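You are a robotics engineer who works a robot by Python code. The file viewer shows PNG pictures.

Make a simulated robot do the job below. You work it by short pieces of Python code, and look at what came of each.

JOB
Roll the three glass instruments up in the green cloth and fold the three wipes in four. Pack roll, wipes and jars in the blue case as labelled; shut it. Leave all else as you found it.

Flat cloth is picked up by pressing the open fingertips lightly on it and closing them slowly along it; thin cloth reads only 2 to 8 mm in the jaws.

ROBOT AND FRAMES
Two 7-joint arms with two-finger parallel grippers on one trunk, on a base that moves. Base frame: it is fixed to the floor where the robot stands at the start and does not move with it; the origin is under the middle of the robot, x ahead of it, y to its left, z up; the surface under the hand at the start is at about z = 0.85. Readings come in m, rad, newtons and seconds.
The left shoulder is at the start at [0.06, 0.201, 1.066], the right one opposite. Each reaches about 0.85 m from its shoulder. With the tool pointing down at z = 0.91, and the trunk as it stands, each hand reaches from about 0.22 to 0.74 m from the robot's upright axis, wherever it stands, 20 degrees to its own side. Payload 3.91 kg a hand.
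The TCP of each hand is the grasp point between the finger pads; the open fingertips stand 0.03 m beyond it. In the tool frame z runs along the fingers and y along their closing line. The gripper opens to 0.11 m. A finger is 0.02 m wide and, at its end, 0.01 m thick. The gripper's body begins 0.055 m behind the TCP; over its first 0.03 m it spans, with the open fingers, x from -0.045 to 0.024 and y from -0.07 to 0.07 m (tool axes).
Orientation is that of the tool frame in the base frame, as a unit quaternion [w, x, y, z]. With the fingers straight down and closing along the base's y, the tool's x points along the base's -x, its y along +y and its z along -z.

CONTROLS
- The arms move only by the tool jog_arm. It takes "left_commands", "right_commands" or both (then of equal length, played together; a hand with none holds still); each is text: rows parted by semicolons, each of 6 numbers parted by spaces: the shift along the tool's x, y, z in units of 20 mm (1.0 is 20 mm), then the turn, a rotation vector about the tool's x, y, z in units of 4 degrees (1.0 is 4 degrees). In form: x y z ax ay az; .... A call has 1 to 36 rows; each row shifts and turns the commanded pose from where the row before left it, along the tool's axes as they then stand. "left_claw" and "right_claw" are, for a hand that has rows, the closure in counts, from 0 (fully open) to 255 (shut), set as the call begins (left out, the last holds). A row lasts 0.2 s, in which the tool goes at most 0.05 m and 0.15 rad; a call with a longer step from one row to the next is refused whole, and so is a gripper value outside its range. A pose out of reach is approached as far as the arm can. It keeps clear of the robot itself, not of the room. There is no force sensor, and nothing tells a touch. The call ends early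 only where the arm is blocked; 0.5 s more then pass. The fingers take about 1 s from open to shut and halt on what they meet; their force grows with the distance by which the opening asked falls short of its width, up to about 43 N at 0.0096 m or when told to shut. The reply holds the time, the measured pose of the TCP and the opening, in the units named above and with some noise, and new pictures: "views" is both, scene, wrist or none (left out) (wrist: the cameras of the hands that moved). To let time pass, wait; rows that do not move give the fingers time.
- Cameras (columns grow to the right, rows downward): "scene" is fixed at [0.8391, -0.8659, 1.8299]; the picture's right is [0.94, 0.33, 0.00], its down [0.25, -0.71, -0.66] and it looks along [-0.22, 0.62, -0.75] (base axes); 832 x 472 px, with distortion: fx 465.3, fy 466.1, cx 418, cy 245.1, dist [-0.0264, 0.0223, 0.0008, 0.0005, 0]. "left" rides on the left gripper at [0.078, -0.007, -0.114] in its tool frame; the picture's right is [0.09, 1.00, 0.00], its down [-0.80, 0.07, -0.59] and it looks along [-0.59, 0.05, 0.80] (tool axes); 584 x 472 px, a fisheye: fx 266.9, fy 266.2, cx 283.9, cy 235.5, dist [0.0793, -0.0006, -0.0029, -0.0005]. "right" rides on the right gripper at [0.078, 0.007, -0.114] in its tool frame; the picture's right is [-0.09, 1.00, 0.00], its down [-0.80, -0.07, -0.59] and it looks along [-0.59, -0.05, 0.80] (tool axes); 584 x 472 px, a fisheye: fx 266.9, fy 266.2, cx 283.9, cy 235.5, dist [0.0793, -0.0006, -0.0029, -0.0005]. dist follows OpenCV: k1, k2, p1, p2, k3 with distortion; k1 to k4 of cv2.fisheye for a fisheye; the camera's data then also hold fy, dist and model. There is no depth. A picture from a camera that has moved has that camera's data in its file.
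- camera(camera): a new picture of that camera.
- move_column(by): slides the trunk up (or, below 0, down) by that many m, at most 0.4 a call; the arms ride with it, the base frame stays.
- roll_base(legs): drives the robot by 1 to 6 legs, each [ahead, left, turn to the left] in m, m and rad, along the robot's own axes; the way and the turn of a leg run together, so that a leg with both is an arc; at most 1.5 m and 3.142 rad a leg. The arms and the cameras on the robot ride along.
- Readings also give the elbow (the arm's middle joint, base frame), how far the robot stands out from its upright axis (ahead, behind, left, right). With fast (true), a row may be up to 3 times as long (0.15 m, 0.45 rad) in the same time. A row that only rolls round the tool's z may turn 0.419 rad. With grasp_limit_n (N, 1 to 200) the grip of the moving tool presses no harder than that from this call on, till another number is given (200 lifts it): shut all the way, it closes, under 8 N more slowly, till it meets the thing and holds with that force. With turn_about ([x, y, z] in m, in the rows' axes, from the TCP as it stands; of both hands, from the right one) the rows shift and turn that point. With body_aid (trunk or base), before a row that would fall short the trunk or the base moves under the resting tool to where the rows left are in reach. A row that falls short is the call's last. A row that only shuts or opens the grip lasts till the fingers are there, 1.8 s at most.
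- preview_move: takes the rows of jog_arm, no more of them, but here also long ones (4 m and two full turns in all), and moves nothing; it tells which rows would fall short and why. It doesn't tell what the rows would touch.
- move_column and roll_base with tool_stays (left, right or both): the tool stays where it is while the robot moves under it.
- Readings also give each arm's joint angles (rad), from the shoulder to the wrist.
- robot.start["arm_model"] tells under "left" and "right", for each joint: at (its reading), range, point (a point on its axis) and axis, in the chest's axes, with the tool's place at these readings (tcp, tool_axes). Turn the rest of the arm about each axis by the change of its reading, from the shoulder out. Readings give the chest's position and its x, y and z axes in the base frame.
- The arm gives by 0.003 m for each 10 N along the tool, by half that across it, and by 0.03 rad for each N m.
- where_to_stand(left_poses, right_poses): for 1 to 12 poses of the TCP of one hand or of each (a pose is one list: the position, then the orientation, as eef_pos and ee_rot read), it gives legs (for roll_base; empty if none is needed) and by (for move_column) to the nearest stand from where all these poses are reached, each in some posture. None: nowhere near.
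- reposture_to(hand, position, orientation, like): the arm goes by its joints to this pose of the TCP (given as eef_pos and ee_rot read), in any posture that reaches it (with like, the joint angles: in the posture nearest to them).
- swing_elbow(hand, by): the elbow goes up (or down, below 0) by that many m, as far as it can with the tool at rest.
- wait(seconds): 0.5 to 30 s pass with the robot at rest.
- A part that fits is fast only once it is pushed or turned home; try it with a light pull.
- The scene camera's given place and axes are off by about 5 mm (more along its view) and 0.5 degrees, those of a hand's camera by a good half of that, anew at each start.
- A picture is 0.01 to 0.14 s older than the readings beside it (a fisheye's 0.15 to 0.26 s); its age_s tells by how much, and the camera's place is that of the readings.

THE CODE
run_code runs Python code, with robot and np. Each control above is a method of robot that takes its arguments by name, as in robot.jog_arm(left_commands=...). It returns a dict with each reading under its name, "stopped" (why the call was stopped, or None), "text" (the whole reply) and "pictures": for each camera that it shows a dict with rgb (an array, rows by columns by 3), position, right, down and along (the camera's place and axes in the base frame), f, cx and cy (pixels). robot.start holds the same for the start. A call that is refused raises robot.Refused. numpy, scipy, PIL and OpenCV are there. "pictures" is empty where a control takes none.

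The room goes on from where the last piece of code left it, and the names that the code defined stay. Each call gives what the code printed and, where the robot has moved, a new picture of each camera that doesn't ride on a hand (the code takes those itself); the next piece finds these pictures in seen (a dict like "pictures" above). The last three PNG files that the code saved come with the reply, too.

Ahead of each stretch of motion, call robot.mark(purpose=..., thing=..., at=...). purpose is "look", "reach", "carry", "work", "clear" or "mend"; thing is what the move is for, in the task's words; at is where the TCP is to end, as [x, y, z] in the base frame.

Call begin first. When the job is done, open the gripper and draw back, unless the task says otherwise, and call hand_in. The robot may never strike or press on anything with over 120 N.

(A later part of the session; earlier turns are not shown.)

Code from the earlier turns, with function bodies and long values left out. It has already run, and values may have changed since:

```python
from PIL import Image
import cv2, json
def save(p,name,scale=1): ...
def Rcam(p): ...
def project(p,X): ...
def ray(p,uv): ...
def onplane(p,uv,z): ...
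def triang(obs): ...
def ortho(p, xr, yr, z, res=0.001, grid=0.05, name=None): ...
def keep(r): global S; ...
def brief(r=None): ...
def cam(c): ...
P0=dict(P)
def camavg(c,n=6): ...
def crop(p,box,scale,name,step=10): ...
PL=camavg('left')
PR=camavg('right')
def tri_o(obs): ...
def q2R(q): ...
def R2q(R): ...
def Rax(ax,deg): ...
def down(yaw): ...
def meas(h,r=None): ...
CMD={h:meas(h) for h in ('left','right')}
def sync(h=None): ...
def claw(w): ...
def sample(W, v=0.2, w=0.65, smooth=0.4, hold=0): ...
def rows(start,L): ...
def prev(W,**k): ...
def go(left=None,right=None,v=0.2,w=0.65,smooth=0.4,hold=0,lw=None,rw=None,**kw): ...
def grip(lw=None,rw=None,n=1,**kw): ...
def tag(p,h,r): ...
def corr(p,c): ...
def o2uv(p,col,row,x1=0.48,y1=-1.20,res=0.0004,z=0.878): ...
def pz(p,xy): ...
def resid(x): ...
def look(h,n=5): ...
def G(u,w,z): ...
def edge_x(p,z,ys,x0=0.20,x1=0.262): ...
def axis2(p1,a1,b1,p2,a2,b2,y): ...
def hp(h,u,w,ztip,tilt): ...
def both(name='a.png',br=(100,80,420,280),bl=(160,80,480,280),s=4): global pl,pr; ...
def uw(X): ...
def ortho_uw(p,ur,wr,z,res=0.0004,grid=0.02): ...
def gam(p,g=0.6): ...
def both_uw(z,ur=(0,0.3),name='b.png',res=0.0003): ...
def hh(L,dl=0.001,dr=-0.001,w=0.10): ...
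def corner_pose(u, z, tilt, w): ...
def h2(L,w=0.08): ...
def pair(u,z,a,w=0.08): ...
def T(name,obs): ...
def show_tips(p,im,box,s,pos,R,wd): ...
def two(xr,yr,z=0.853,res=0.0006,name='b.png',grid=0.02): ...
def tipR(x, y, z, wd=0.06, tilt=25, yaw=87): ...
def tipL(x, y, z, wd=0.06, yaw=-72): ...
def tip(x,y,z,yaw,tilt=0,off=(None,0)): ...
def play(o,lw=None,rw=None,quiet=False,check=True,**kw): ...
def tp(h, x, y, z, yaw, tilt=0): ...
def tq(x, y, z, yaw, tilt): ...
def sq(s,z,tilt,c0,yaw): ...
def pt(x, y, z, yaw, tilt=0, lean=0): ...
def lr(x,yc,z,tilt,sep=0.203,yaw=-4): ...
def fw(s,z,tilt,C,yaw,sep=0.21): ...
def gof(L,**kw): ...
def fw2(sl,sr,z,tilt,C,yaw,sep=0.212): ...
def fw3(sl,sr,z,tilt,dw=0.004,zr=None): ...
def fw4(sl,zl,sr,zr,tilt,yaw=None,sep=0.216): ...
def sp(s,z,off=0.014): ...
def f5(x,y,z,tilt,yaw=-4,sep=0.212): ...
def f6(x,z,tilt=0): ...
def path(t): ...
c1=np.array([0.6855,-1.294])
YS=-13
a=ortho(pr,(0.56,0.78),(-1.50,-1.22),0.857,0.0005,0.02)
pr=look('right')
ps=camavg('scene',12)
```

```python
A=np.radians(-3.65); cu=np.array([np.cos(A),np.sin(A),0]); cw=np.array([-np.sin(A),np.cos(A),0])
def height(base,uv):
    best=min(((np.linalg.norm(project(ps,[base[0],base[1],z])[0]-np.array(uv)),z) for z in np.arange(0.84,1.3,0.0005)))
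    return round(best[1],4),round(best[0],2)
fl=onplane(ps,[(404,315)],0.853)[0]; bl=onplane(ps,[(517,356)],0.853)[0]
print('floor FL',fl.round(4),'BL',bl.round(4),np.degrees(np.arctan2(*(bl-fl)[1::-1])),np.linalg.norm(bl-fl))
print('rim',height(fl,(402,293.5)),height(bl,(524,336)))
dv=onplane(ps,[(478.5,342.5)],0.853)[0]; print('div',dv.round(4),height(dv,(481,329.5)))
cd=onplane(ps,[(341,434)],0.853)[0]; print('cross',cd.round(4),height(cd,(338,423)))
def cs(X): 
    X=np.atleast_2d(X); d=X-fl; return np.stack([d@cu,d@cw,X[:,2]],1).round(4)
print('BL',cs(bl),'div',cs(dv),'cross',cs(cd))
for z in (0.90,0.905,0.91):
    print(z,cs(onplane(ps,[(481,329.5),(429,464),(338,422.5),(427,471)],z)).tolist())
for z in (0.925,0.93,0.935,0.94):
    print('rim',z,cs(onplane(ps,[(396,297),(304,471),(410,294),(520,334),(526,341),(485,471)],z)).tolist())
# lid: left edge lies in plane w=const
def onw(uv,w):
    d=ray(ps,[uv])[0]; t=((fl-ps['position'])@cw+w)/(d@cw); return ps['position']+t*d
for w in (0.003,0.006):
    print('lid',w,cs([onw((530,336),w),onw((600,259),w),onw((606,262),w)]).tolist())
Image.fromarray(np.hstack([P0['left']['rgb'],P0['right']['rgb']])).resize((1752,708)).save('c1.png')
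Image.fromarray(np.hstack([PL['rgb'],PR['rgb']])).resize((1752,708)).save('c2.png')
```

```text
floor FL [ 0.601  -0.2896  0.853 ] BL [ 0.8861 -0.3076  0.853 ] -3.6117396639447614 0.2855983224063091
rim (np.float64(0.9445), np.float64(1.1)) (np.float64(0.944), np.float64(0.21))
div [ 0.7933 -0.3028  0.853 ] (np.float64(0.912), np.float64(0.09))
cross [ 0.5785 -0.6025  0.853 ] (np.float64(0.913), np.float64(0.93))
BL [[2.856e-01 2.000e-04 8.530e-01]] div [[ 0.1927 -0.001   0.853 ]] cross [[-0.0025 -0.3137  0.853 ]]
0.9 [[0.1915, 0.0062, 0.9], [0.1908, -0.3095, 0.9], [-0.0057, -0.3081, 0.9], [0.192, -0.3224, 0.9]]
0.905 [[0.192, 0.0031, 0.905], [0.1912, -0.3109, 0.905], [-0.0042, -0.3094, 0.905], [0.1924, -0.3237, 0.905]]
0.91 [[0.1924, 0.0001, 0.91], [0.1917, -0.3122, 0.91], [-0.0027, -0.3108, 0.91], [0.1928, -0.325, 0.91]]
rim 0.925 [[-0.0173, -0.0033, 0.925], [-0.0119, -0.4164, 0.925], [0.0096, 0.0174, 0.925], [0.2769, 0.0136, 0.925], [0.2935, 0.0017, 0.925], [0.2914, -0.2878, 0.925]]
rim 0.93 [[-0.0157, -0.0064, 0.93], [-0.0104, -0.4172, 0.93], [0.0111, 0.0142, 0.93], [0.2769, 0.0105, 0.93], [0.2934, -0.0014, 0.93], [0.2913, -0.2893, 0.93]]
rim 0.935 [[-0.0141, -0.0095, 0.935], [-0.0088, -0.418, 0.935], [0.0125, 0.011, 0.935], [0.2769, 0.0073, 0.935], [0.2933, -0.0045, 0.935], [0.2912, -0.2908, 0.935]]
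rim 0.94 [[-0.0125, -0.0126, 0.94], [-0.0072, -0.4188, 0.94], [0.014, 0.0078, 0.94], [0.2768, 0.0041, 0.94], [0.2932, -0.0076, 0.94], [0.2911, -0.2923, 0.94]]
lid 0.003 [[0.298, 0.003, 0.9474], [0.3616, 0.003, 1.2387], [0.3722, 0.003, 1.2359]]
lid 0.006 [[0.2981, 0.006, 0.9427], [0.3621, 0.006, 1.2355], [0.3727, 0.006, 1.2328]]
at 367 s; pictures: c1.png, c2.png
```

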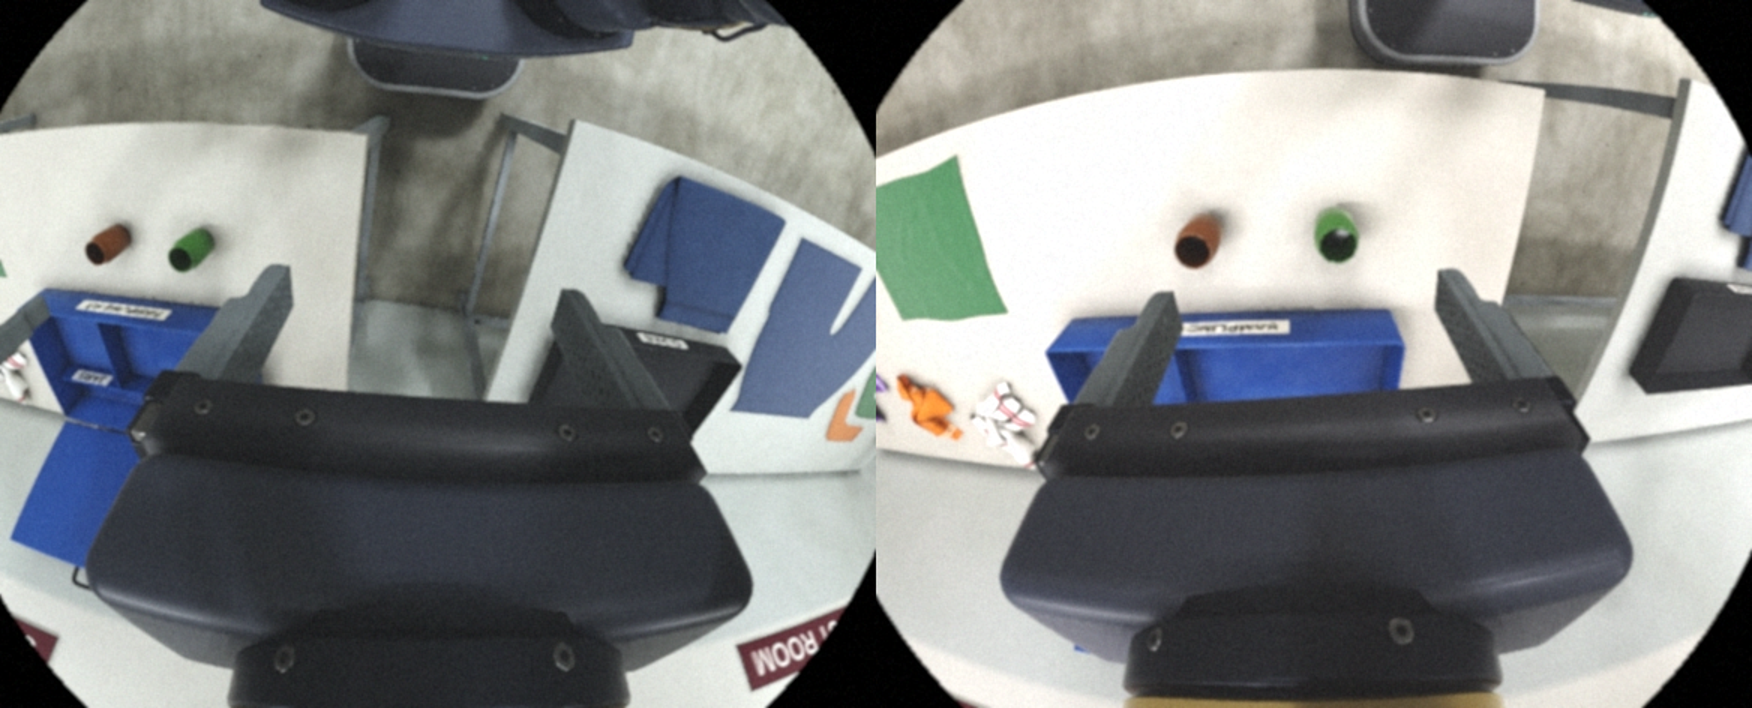

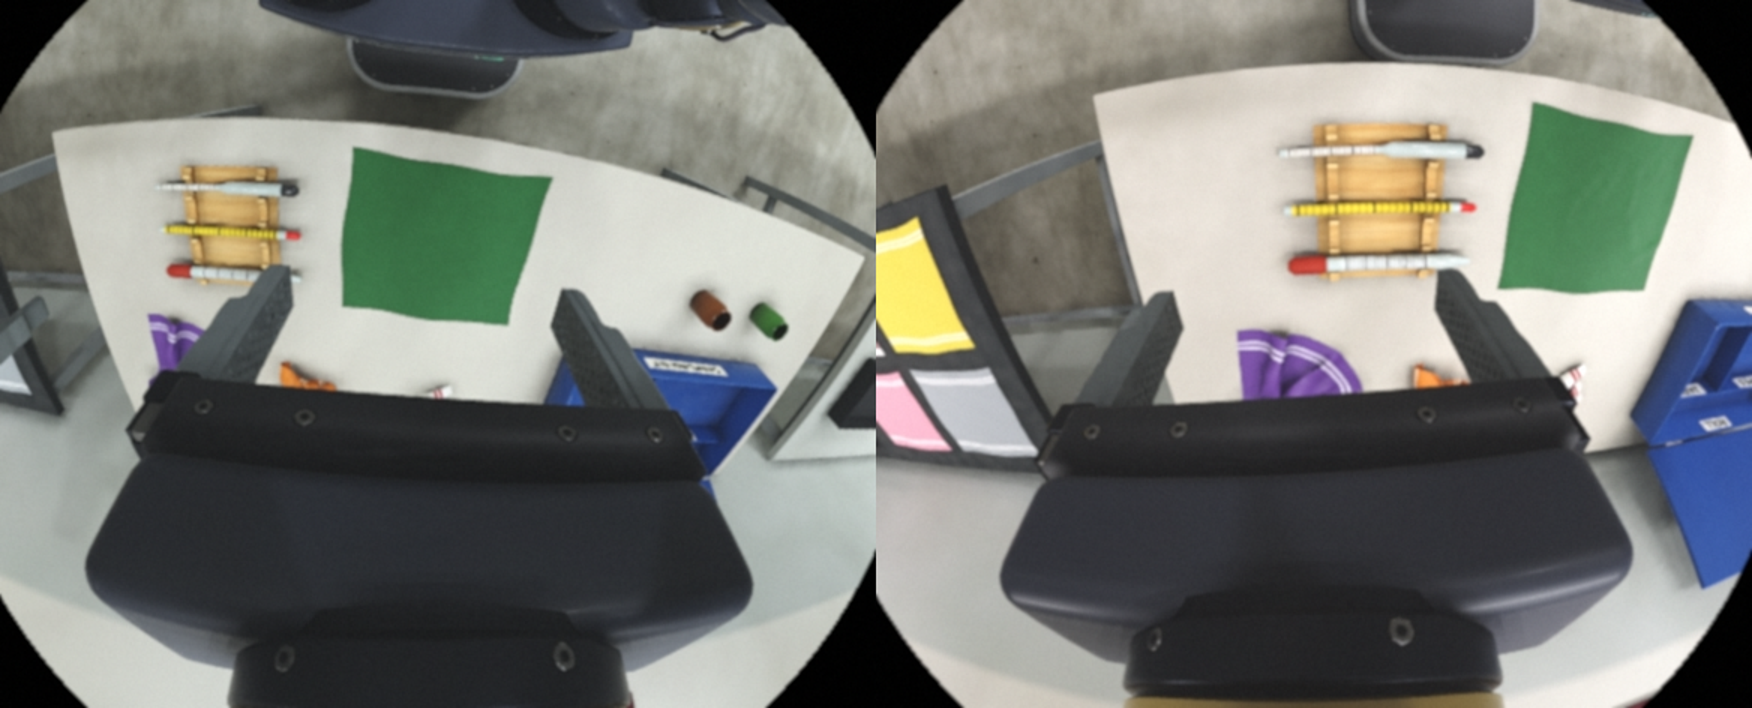

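```python
pr=look('right'); Pp,Rr_=meas('right')
def toolplane(p,P,R,x0,yr=(-0.06,0.06),zr=(-0.06,0.04),res=0.00015):
    ys=np.arange(yr[0],yr[1],res); zs=np.arange(zr[0],zr[1],res)
    Y,Zz=np.meshgrid(ys,zs)
    X=P+np.stack([np.full(Y.size,x0),Y.ravel(),Zz.ravel()],1)@R.T
    uv=project(p,X).astype(np.float32)
    im=np.ascontiguousarray(cv2.remap(gam(p,0.6)['rgb'],uv[:,0].reshape(Y.shape),uv[:,1].reshape(Y.shape),cv2.INTER_CUBIC))
    for g in np.arange(-0.06,0.061,0.01):
        c=int((g-yr[0])/res); cv2.line(im,(c,0),(c,im.shape[0]),(255,0,0),1); cv2.putText(im,'%.2f'%g,(c+2,12),0,0.4,(255,0,0),1)
        r=int((g-zr[0])/res); cv2.line(im,(0,r),(im.shape[1],r),(255,0,0),1); cv2.putText(im,'%.2f'%g,(2,r-2),0,0.4,(255,0,0),1)
    return im
Image.fromarray(toolplane(pr,Pp,Rr_,0.01)).save('c1.png'); print(S['right_gripper_width'])
print(robot.start['text'][:1500])
```

```text
0.0217
clock: 0.0
left_eef_pos: [0.3088, -0.0141, 1.3214]
left_ee_rot: [0.0, 0.001, 1.0, 0.0]
left_gripper_width: 0.11
left_joint angles: [-1.042, 0.389, -0.12, 1.033, -0.178, 1.998, 0.871]
left_elbow: [0.125, 0.205, 1.397]
right_eef_pos: [0.3852, -0.4002, 1.2291]
right_ee_rot: [-0.001, -0.001, 1.0, 0.002]
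right_gripper_width: 0.11
right_joint angles: [0.279, 0.082, 0.11, 1.237, -0.358, 1.752, -0.25]
right_elbow: [0.086, -0.324, 1.38]
trunk travel left (down, up): [-0.51, 0.08]
robot x, y, heading: [-0.0034, -0.0018, 0.002]
stands out: [0.43, 0.29, 0.3, 0.47]
chest position: [0.0013, -0.001, 1.0655]
chest axes: [[1.0, 0.0, -0.0012], [0.0, 1.0, 0.0009], [0.0012, -0.0009, 1.0]]
at 367 s; pictures: c1.png
```

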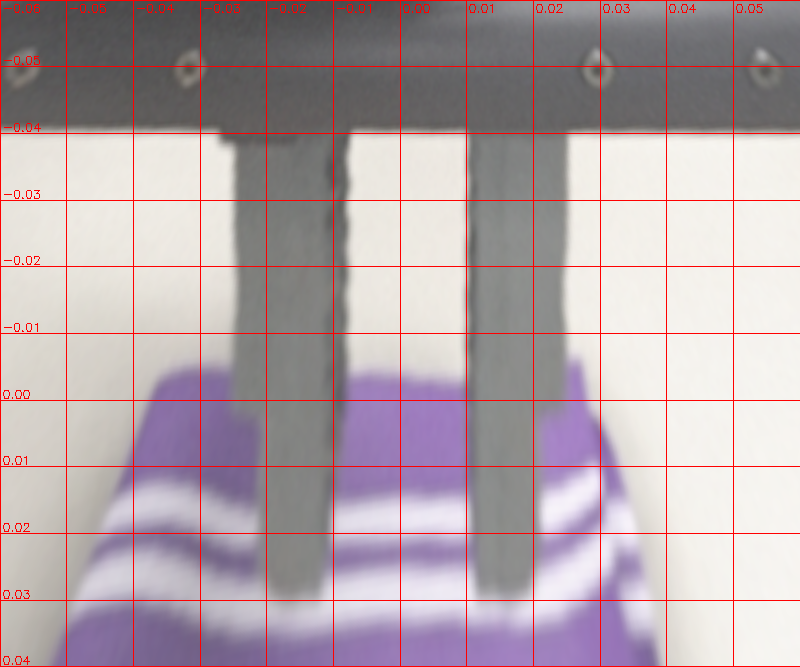

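```python
def shift(legs):
    hd=S['robot x, y, heading'][2]; a,l=legs
    return np.array([a*np.cos(hd)-l*np.sin(hd),a*np.sin(hd)+l*np.cos(hd),0])
def prevat(legs,left=None,right=None):
    D=shift(legs); kw={}
    if left is not None: kw['left_commands']=rows(CMD['left'],[(p-D,R) for p,R in left])
    if right is not None: kw['right_commands']=rows(CMD['right'],[(p-D,R) for p,R in right])
    r=robot.preview_move(**kw); print(legs,r['text'][:330])
for a in (0,-0.04,-0.08):
    prevat((a,0.31),[hp('left',0.066,0.08,z,0) for z in (0.93,0.855,0.95,1.04)],[hp('right',0.066,-0.08,z,0) for z in (0.93,0.855,0.95,1.04)])
print(shift((-0.06,0.31))+np.array(S['robot x, y, heading']))
```

```text
(0, 0.31) every row is in reach
(-0.04, 0.31) every row is in reach
(-0.08, 0.31) every row is in reach
[ 0.02586252 -1.01455739 -0.065     ]
at 367 s; pictures: scene
```

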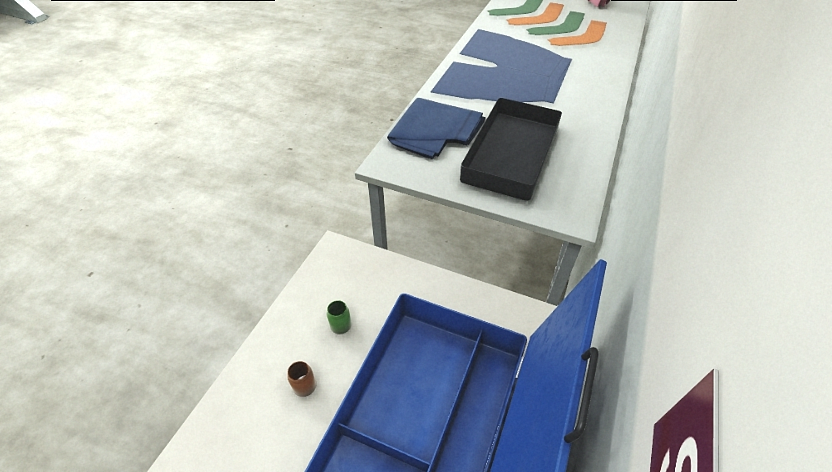

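```python
robot.mark(purpose='reach',thing='roll',at=list(hp('right',0.066,-0.08,0.855,0)[0]))
keep(robot.roll_base(legs=[[-0.04,0.31,0]])); sync(); brief()
go(left=[((0.37,-0.90,0.99),down(-95)),hp('left',0.066,0.085,0.93,0),hp('left',0.066,0.08,0.905,0)],
   right=[((0.48,-1.10,0.99),down(45)),hp('right',0.066,-0.085,0.93,0),hp('right',0.066,-0.08,0.905,0)],v=[0.18,0.18,0.08],w=0.7,lw=0.07,rw=0.07,grasp_limit_n=25)
pl=look('left'); pr=look('right'); save(pl,'l.png',1.4); save(pr,'r.png',1.4)
two((0.26,0.44),(-1.22,-0.85),0.865,0.0006,'b.png')
```

```text
stopped None | clock 369.3 | left_eef_pos [0.4008, -0.8311, 0.9999] | left_ee_rot [0.001, 0.738, 0.675, 0.0] | left_gripper_width 0.0285 | right_eef_pos [0.6566, -1.0349, 0.9801] | right_ee_rot [0.0, 0.118, 0.993, -0.001] | right_gripper_width 0.0217 | robot x, y, heading [0.0472, -1.0177, -0.062] | trunk travel left (down, up) [-0.579, 0.011] | 
t=373.5 left at [ 0.3477 -0.954   0.9352] err mm [-0.  -0.9  0.2] deg [-0.2  0.1 -0.1] w 0.0703
t=373.5 right at [ 0.3348 -1.1123  0.9337] err mm [ 1.   0.1 -1.3] deg [ 0.2 -0.   0.1] w 0.0703
at 374 s; pictures: scene, l.png, r.png, b.png
```

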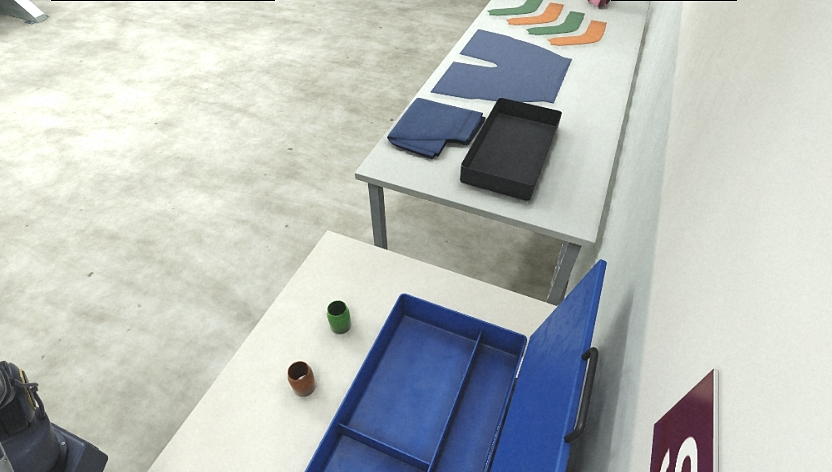

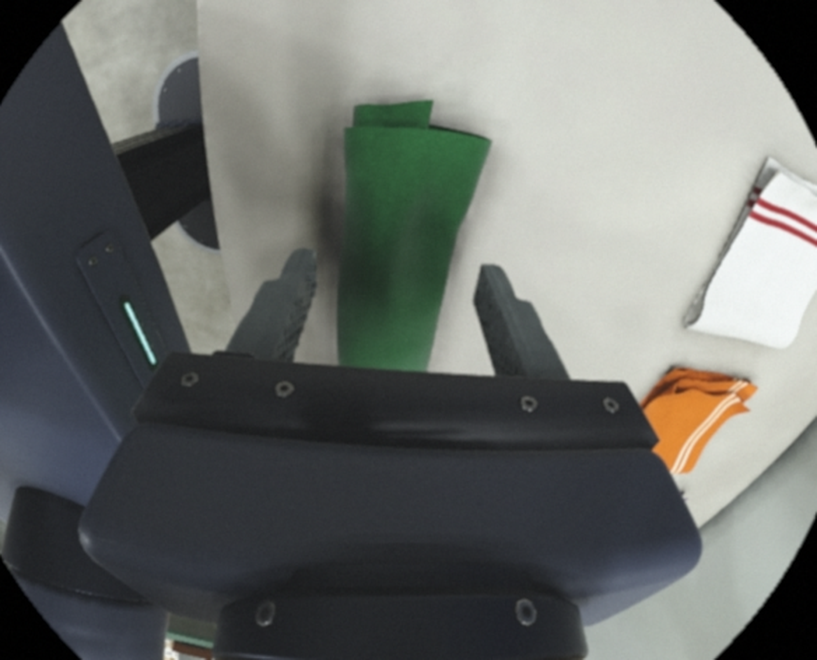

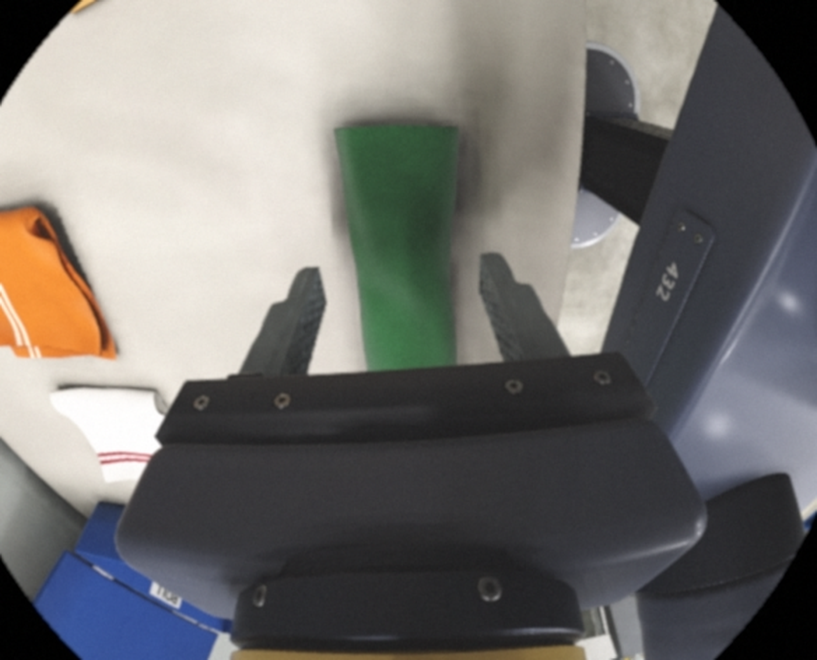

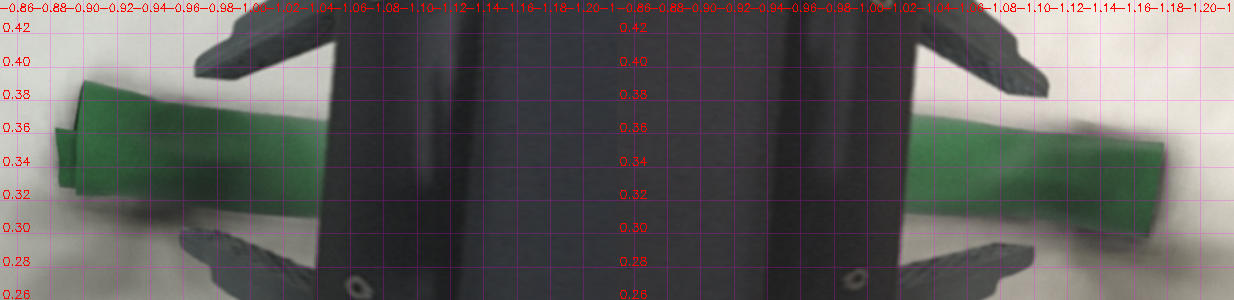

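```python
go(left=[hp('left',0.0675,0.08,0.87,0),hp('left',0.0675,0.08,0.853,0)],right=[hp('right',0.066,-0.08,0.87,0),hp('right',0.066,-0.08,0.854,0)],v=[0.08,0.04])
grip(lw=0,rw=0,grasp_limit_n=7.9)
pl=look('left'); pr=look('right'); save(pl,'l.png',1.4); save(pr,'r.png',1.4)
```

```text
t=375.4 left at [ 0.3491 -0.9547  0.883 ] err mm [-0.1 -1.5  0. ] deg [-0.2  0.1 -0.1] w 0.0703
t=375.4 right at [ 0.3349 -1.1117  0.8833] err mm [ 1.1  0.7 -0.7] deg [ 0.2 -0.   0.1] w 0.0703
t=378.7 left at [ 0.3494 -0.9546  0.8834] err mm [ 0.2 -1.4  0.4] deg [ 0.1  0.1 -0.1] w 0.0307
t=378.7 right at [ 0.335  -1.112   0.8833] err mm [ 1.2  0.4 -0.7] deg [0.2 0.2 0.1] w 0.0335
at 379 s; pictures: scene, l.png, r.png
```

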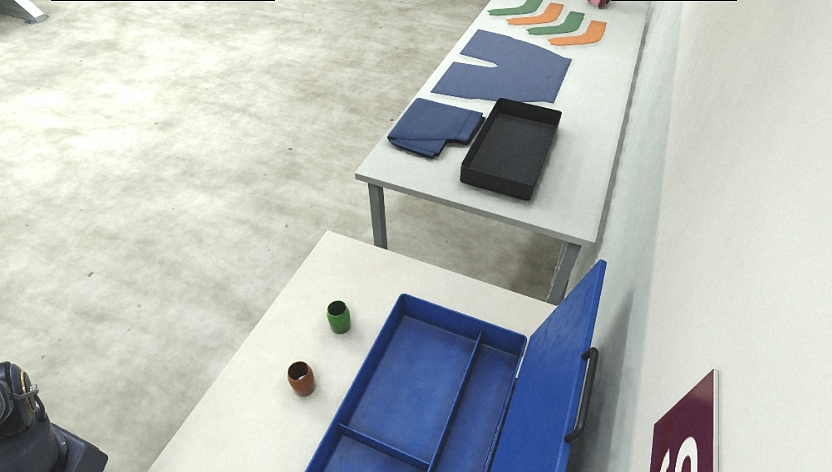

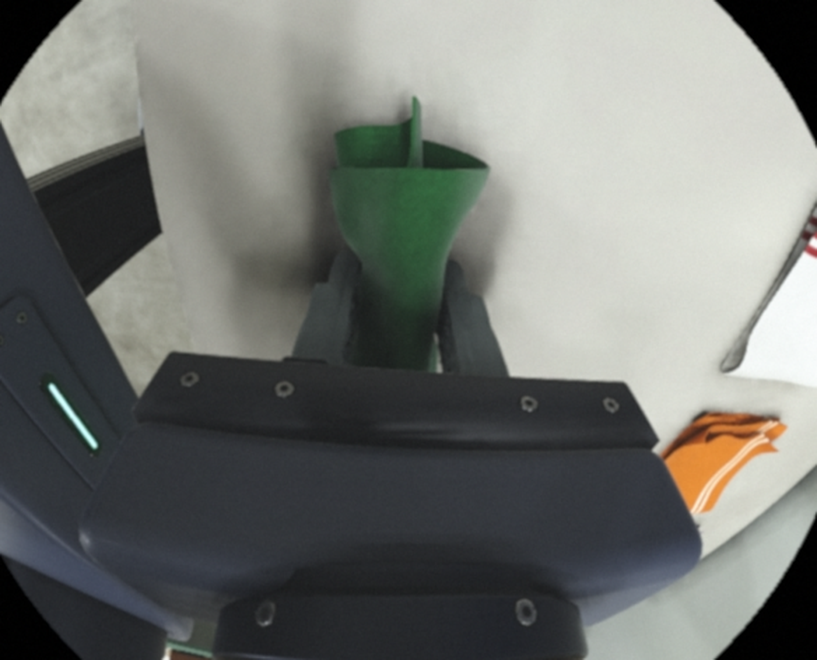

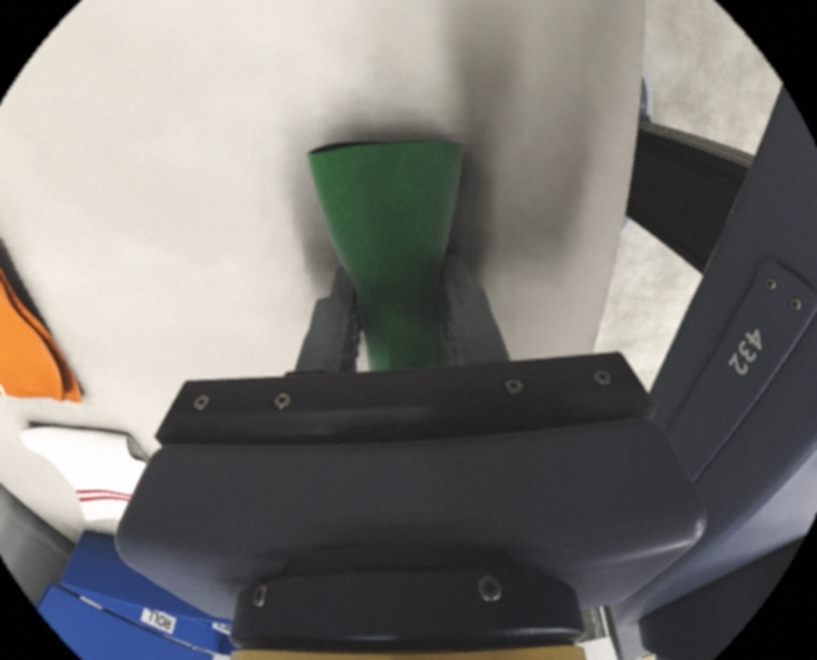

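```python
robot.mark(purpose='carry',thing='roll',at=list(hp('right',0.09,-0.08,0.92,0)[0]))
go(left=[hp('left',0.0675,0.08,0.875,0),hp('left',0.0815,0.08,0.92,0)],right=[hp('right',0.066,-0.08,0.876,0),hp('right',0.08,-0.08,0.921,0)],v=[0.04,0.07],lw=0,rw=0,grasp_limit_n=8.5)
pl=look('left'); pr=look('right'); crop(gam(pl,0.7),(190,40,390,280),4,'l.png'); crop(gam(pr,0.7),(190,40,390,280),4,'r.png')
```

```text
t=380.9 left at [ 0.363  -0.9555  0.9503] err mm [-0.2 -1.1  0.3] deg [ 0.   0.2 -0.2] w 0.0215
t=380.9 right at [ 0.3487 -1.1135  0.9502] err mm [ 1.   0.2 -0.8] deg [ 0.5 -0.2  0.2] w 0.0262
at 381 s; pictures: scene, l.png, r.png
```

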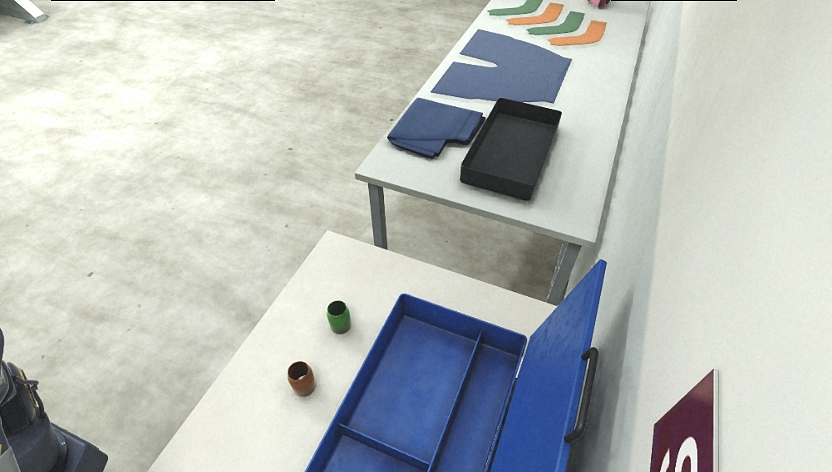

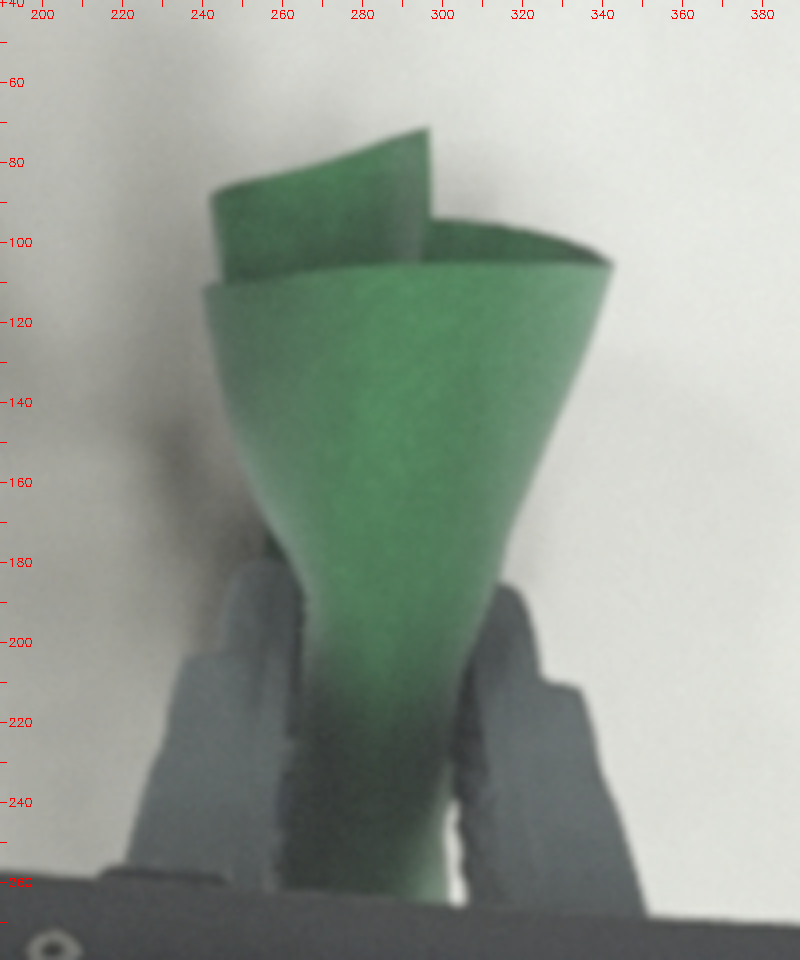

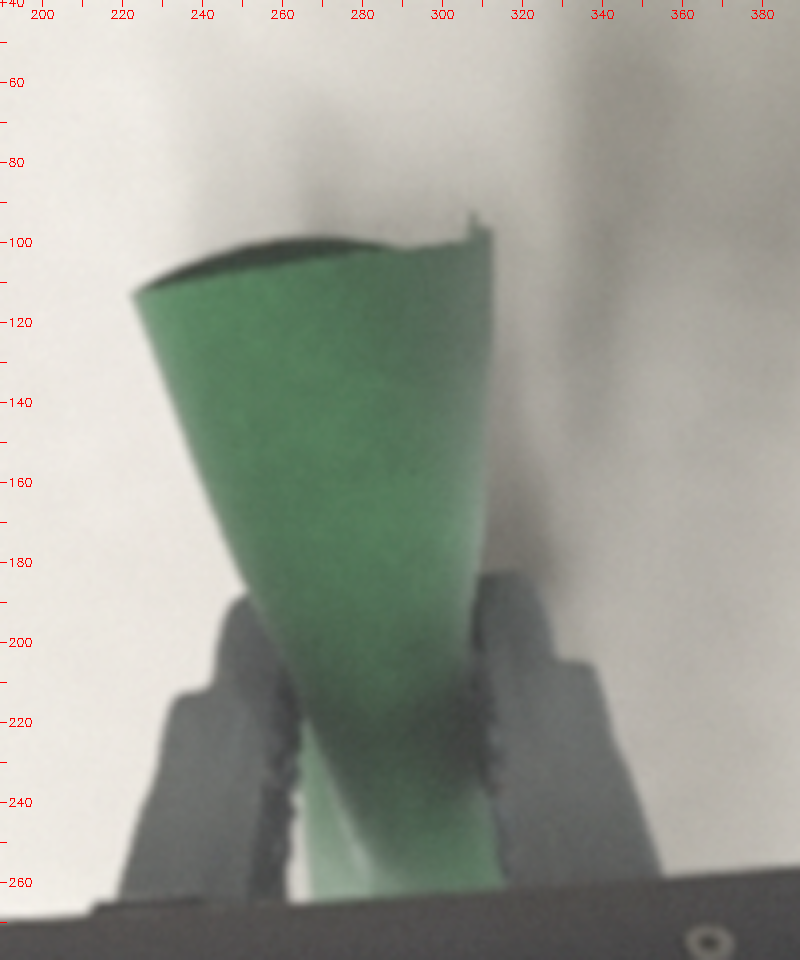

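```python
robot.mark(purpose='carry',thing='roll',at=[0.83,-0.63,0.90])
go(left=[hp('left',0.13,0.08,0.99,-4),hp('left',0.25,0.08,1.04,-12)],right=[hp('right',0.1285,-0.08,0.991,-4),hp('right',0.2485,-0.08,1.041,-12)],v=0.12)
print(CMD['left'][1].round(2))
keep(robot.roll_base(legs=[[0.04,0.515,0]])); brief()
def resync():
    for h in CMD: CMD[h]=meas(h)
resync()
pl=look('left'); pr=look('right'); save(pl,'l.png',1.4); save(pr,'r.png',1.4)
```

```text
t=383.7 left at [ 0.525  -0.9698  1.0701] err mm [ 0.2 -1.3  0.8] deg [-0.1 -0.  -0.1] w 0.0215
t=383.7 right at [ 0.5104 -1.1274  1.0699] err mm [ 1.   0.4 -0.4] deg [-0.1 -0.2  0.1] w 0.0262
[[ 0.09  0.97  0.21]
 [ 1.   -0.09 -0.02]
 [ 0.    0.21 -0.98]]
stopped None | clock 396.9 | left_eef_pos [0.5983, -0.4617, 1.0693] | left_ee_rot [0.078, 0.734, 0.671, 0.07] | left_gripper_width 0.0215 | right_eef_pos [0.5837, -0.6197, 1.0695] | right_ee_rot [0.071, -0.673, 0.732, -0.076] | right_gripper_width 0.0262 | robot x, y, heading [0.1234, -0.5094, -0.068] | trunk travel left (down, up) [-0.579, 0.011] |
at 397 s; pictures: scene, l.png, r.png
```

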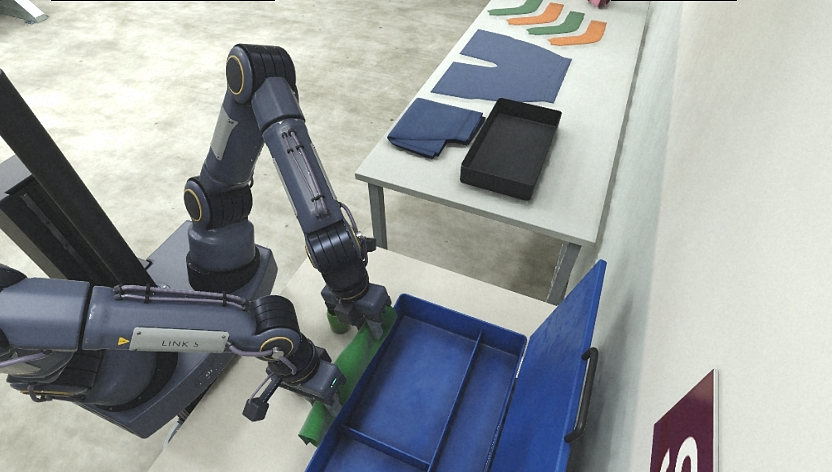

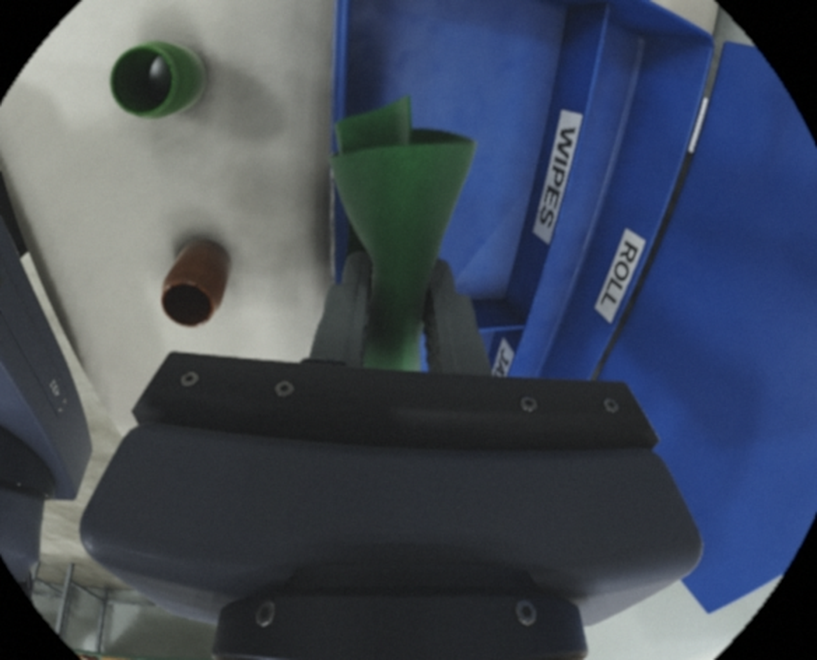

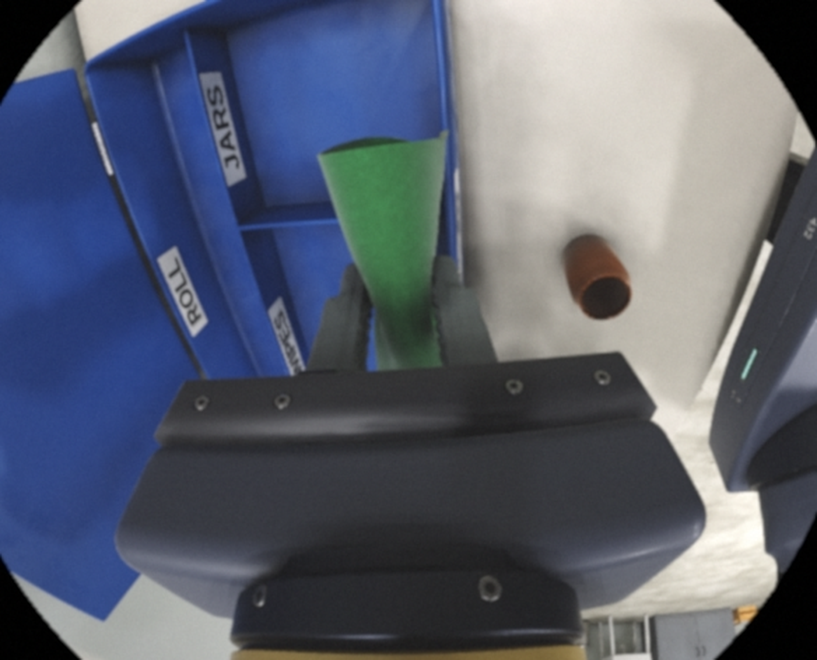

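```python
ps2=camavg('scene',8)
crop(gam(ps2,0.75),(270,290,420,460),6,'c0.png')
crop(gam(pl,0.65),(320,0,540,290),4,'c1.png'); crop(gam(pr,0.65),(40,0,260,290),4,'c2.png')
PLcase,PRcase=pl,pr
```

```text
at 399 s; pictures: c0.png, c1.png, c2.png
```

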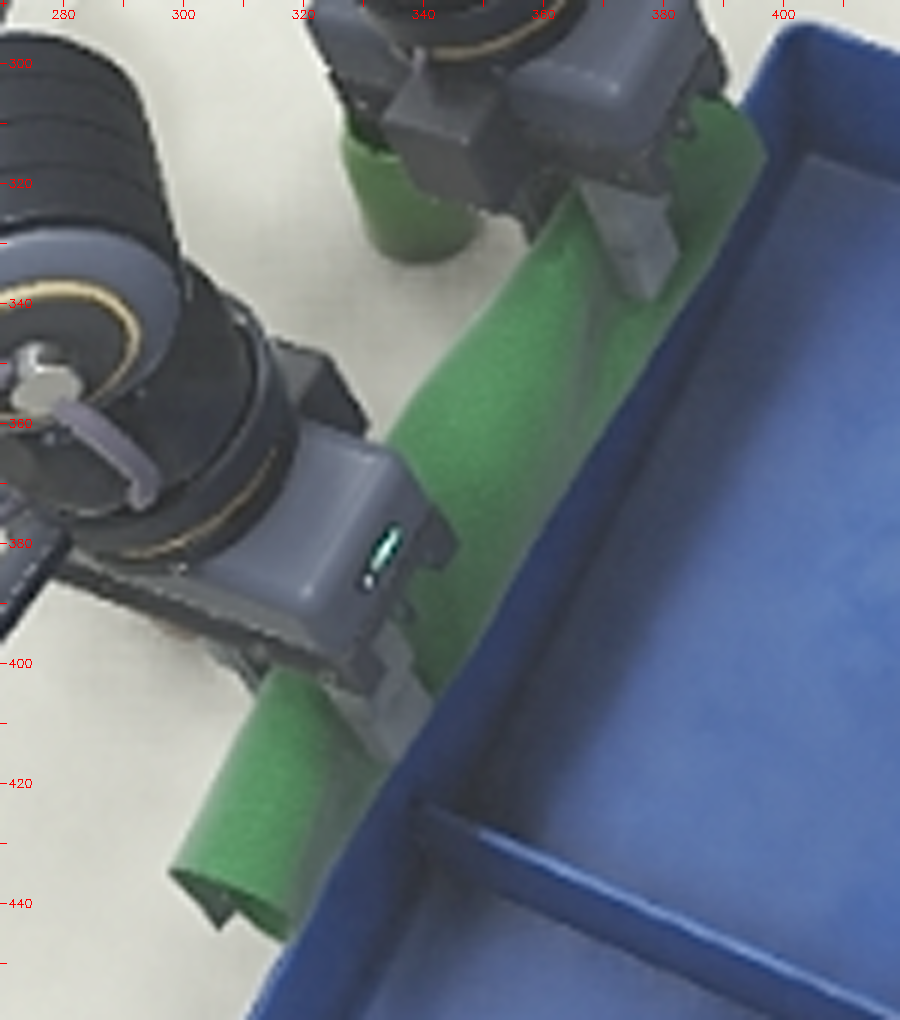

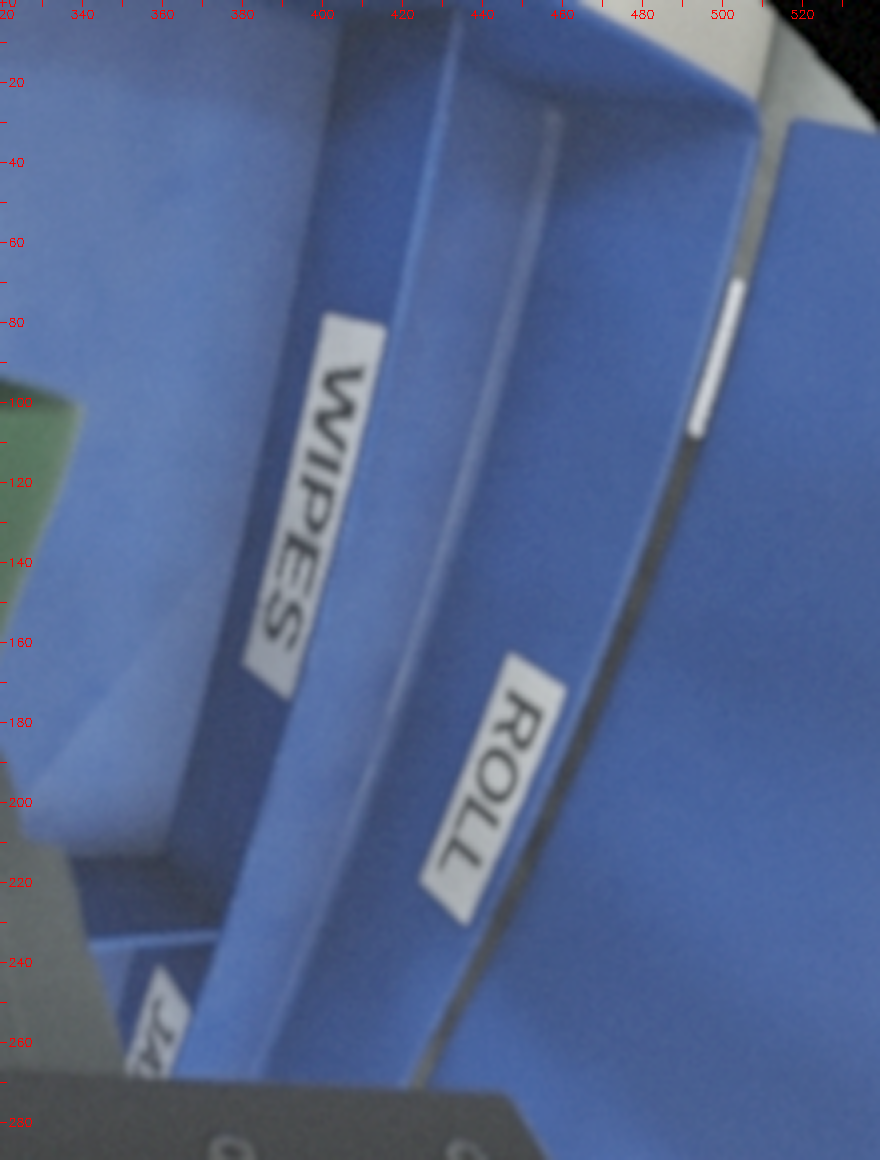

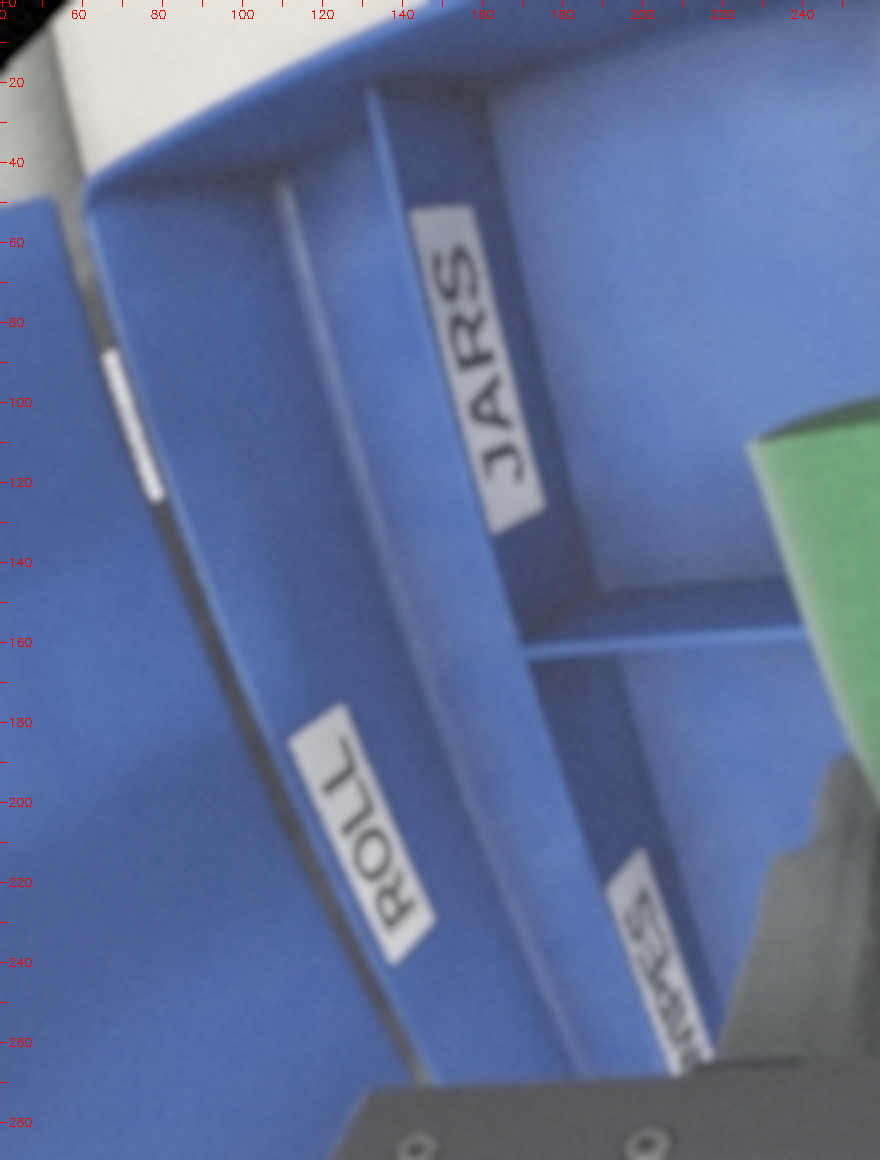

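```python
F_={'ROLL TL':((461.5,171),(137.5,241)),'ROLL BL':((446.5,162),(148.5,229)),'ROLL TR':((436,231.3),(111,185)),'ROLL BR':((423.7,219.5),(125.3,175)),
'WIPES TR':((391.7,175),(190.5,221.5)),'WIPES BR':((379.3,165.5),(200,211)),'JARS TL':((367.3,251.5),(162.5,133.5)),'JARS BL':((359,240.5),(175.8,126)),'junction':((375.5,233),(169.5,163))}
for k,(a,b) in F_.items():
    X,e=triang([(pl,a),(pr,b)]); print(k,X.round(4),cs(X)[0],e)
X,e=triang([(pl,(375.5,233)),(pr,(169.5,163)),(ps,(429,464))]); print(cs(X),e)
X,e=triang([(pl,(508,29)),(ps,(525,336))]); print('rim BL',cs(X),e)
X,e=triang([(pl,(517,29)),(ps,(530,336))]); print('lid BL',cs(X),e)
print('floor BL',cs(onplane(pl,[(458,25)],0.853)),'floor BR',cs(onplane(pr,[(109,44)],0.853)),'div floor',cs(onplane(pr,[(161,22),(189,147)],0.853)))
print('div top',cs(onplane(pr,[(132,21)],0.912)),cs(onplane(pl,[(434,3)],0.912)))
print('rim',cs(onplane(pr,[(61,47),(110,185)],0.944)),cs(onplane(pl,[(508,29),(465,171)],0.944)))
X,e=triang([(pr,(105/1.4,619/1.4)),(pl,(709/1.4,612/1.4))]);print(cs(X),e)
for h in CMD: print(h,cs(CMD[h][0]+0.03*CMD[h][1][:,2]))
```

```text
ROLL TL [ 0.8805 -0.5052  0.9285] [ 0.2926 -0.1974  0.9285] [array([0.4, 0.1]), array([ 0.2, -0.2])]
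ROLL BL [ 0.8805 -0.5059  0.896 ] [ 0.2927 -0.1981  0.896 ] [array([0.3, 0. ]), array([ 0.2, -0.1])]
ROLL TR [ 0.8719 -0.6071  0.9303] [ 0.2906 -0.2996  0.9303] [array([0.5, 0.2]), array([ 0.5, -0.3])]
ROLL BR [ 0.8716 -0.6071  0.8974] [ 0.2903 -0.2996  0.8974] [array([0.7, 0.2]), array([ 0.7, -0.3])]
WIPES TR [ 0.7812 -0.5209  0.9025] [ 0.1945 -0.2194  0.9025] [array([0.5, 0.1]), array([ 0.4, -0.2])]
WIPES BR [ 0.78   -0.5204  0.872 ] [ 0.1933 -0.219   0.872 ] [array([0.9, 0.2]), array([ 0.8, -0.3])]
JARS TL [ 0.7724 -0.6535  0.9016] [ 0.1941 -0.3523  0.9016] [array([0.4, 0.1]), array([ 0.5, -0.2])]
JARS BL [ 0.7715 -0.6545  0.8712] [ 0.1933 -0.3533  0.8712] [array([0.3, 0. ]), array([ 0.3, -0.1])]
junction [ 0.7756 -0.6144  0.905 ] [ 0.1949 -0.313   0.905 ] [array([0.3, 0. ]), array([ 0.3, -0.1])]
[[ 0.1926 -0.3123  0.9073]] [array([-0.2,  0.6]), array([0.9, 1. ]), array([0.4, 0.7])]
rim BL [[ 0.2874 -0.0022  0.9411]] [array([ 2.5, -2.5]), array([-0.9,  1.8])]
lid BL [[2.975e-01 9.000e-04 9.453e-01]] [array([ 1.7, -1.7]), array([-0.6,  1.2])]
floor BL [[ 0.287  -0.0044  0.853 ]] floor BR [[ 0.2878 -0.4905  0.853 ]] div floor [[ 0.1918 -0.4915  0.853 ]
 [ 0.1943 -0.3165  0.853 ]]
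div top [[ 0.1894 -0.4901  0.912 ]] [[ 0.1916 -0.0075  0.912 ]]
rim [[ 0.2784 -0.492   0.944 ]
 [ 0.2765 -0.3054  0.944 ]] [[ 0.2799 -0.0076  0.944 ]
 [ 0.2793 -0.1905  0.944 ]]
[[ 0.1258 -0.248   1.1985]] [array([ 0.7, -1.7]), array([0.8, 1.7])]
left [[ 0.0145 -0.1722  1.04  ]]
right [[ 0.0099 -0.3306  1.0401]]
at 399 s; pictures: none, as the robot has not moved
```

```python
def K(u,w,z): return np.array([fl[0],fl[1],0])+u*cu+w*cw+np.array([0,0,z])
def kp(h,u,w,z,tilt):
    R=Rax(cw,-tilt)@down(-3.65+(90 if h=='right' else -90))
    return (K(u,w,z)-0.03*R[:,2],R)
def k2(u,z,tilt,wc=-0.251,sep=0.1585): return kp('left',u,wc+sep/2,z,tilt),kp('right',u,wc-sep/2,z,tilt)
print(k2(0.25,0.9,20)[0][1].round(2))
robot.mark(purpose='carry',thing='roll',at=list(k2(0.25,0.875,19)[1][0]))
gof([k2(0.17,1.035,19),k2(0.245,1.005,21),k2(0.254,0.955,21),k2(0.256,0.925,21)],v=[0.12,0.1,0.07,0.05])
pl=look('left'); pr=look('right'); save(gam(pl,0.7),'l.png',1.4); save(gam(pr,0.7),'r.png',1.4)
ps2=camavg('scene',8); crop(gam(ps2,0.7),(400,320,560,472),6,'c0.png');
```

```text
[[ 0.06  0.94  0.34]
 [ 1.   -0.06 -0.02]
 [-0.    0.34 -0.94]]
t=404.6 left at [ 0.8349 -0.4761  0.9534] err mm [0.  0.5 0.4] deg [ 0.1 -0.1 -0. ] w 0.0215
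t=404.6 right at [ 0.825  -0.6352  0.953 ] err mm [ 0.2 -0.4 -0. ] deg [-0.2  0.1  0.2] w 0.0262
at 406 s; pictures: scene, l.png, r.png, c0.png
```

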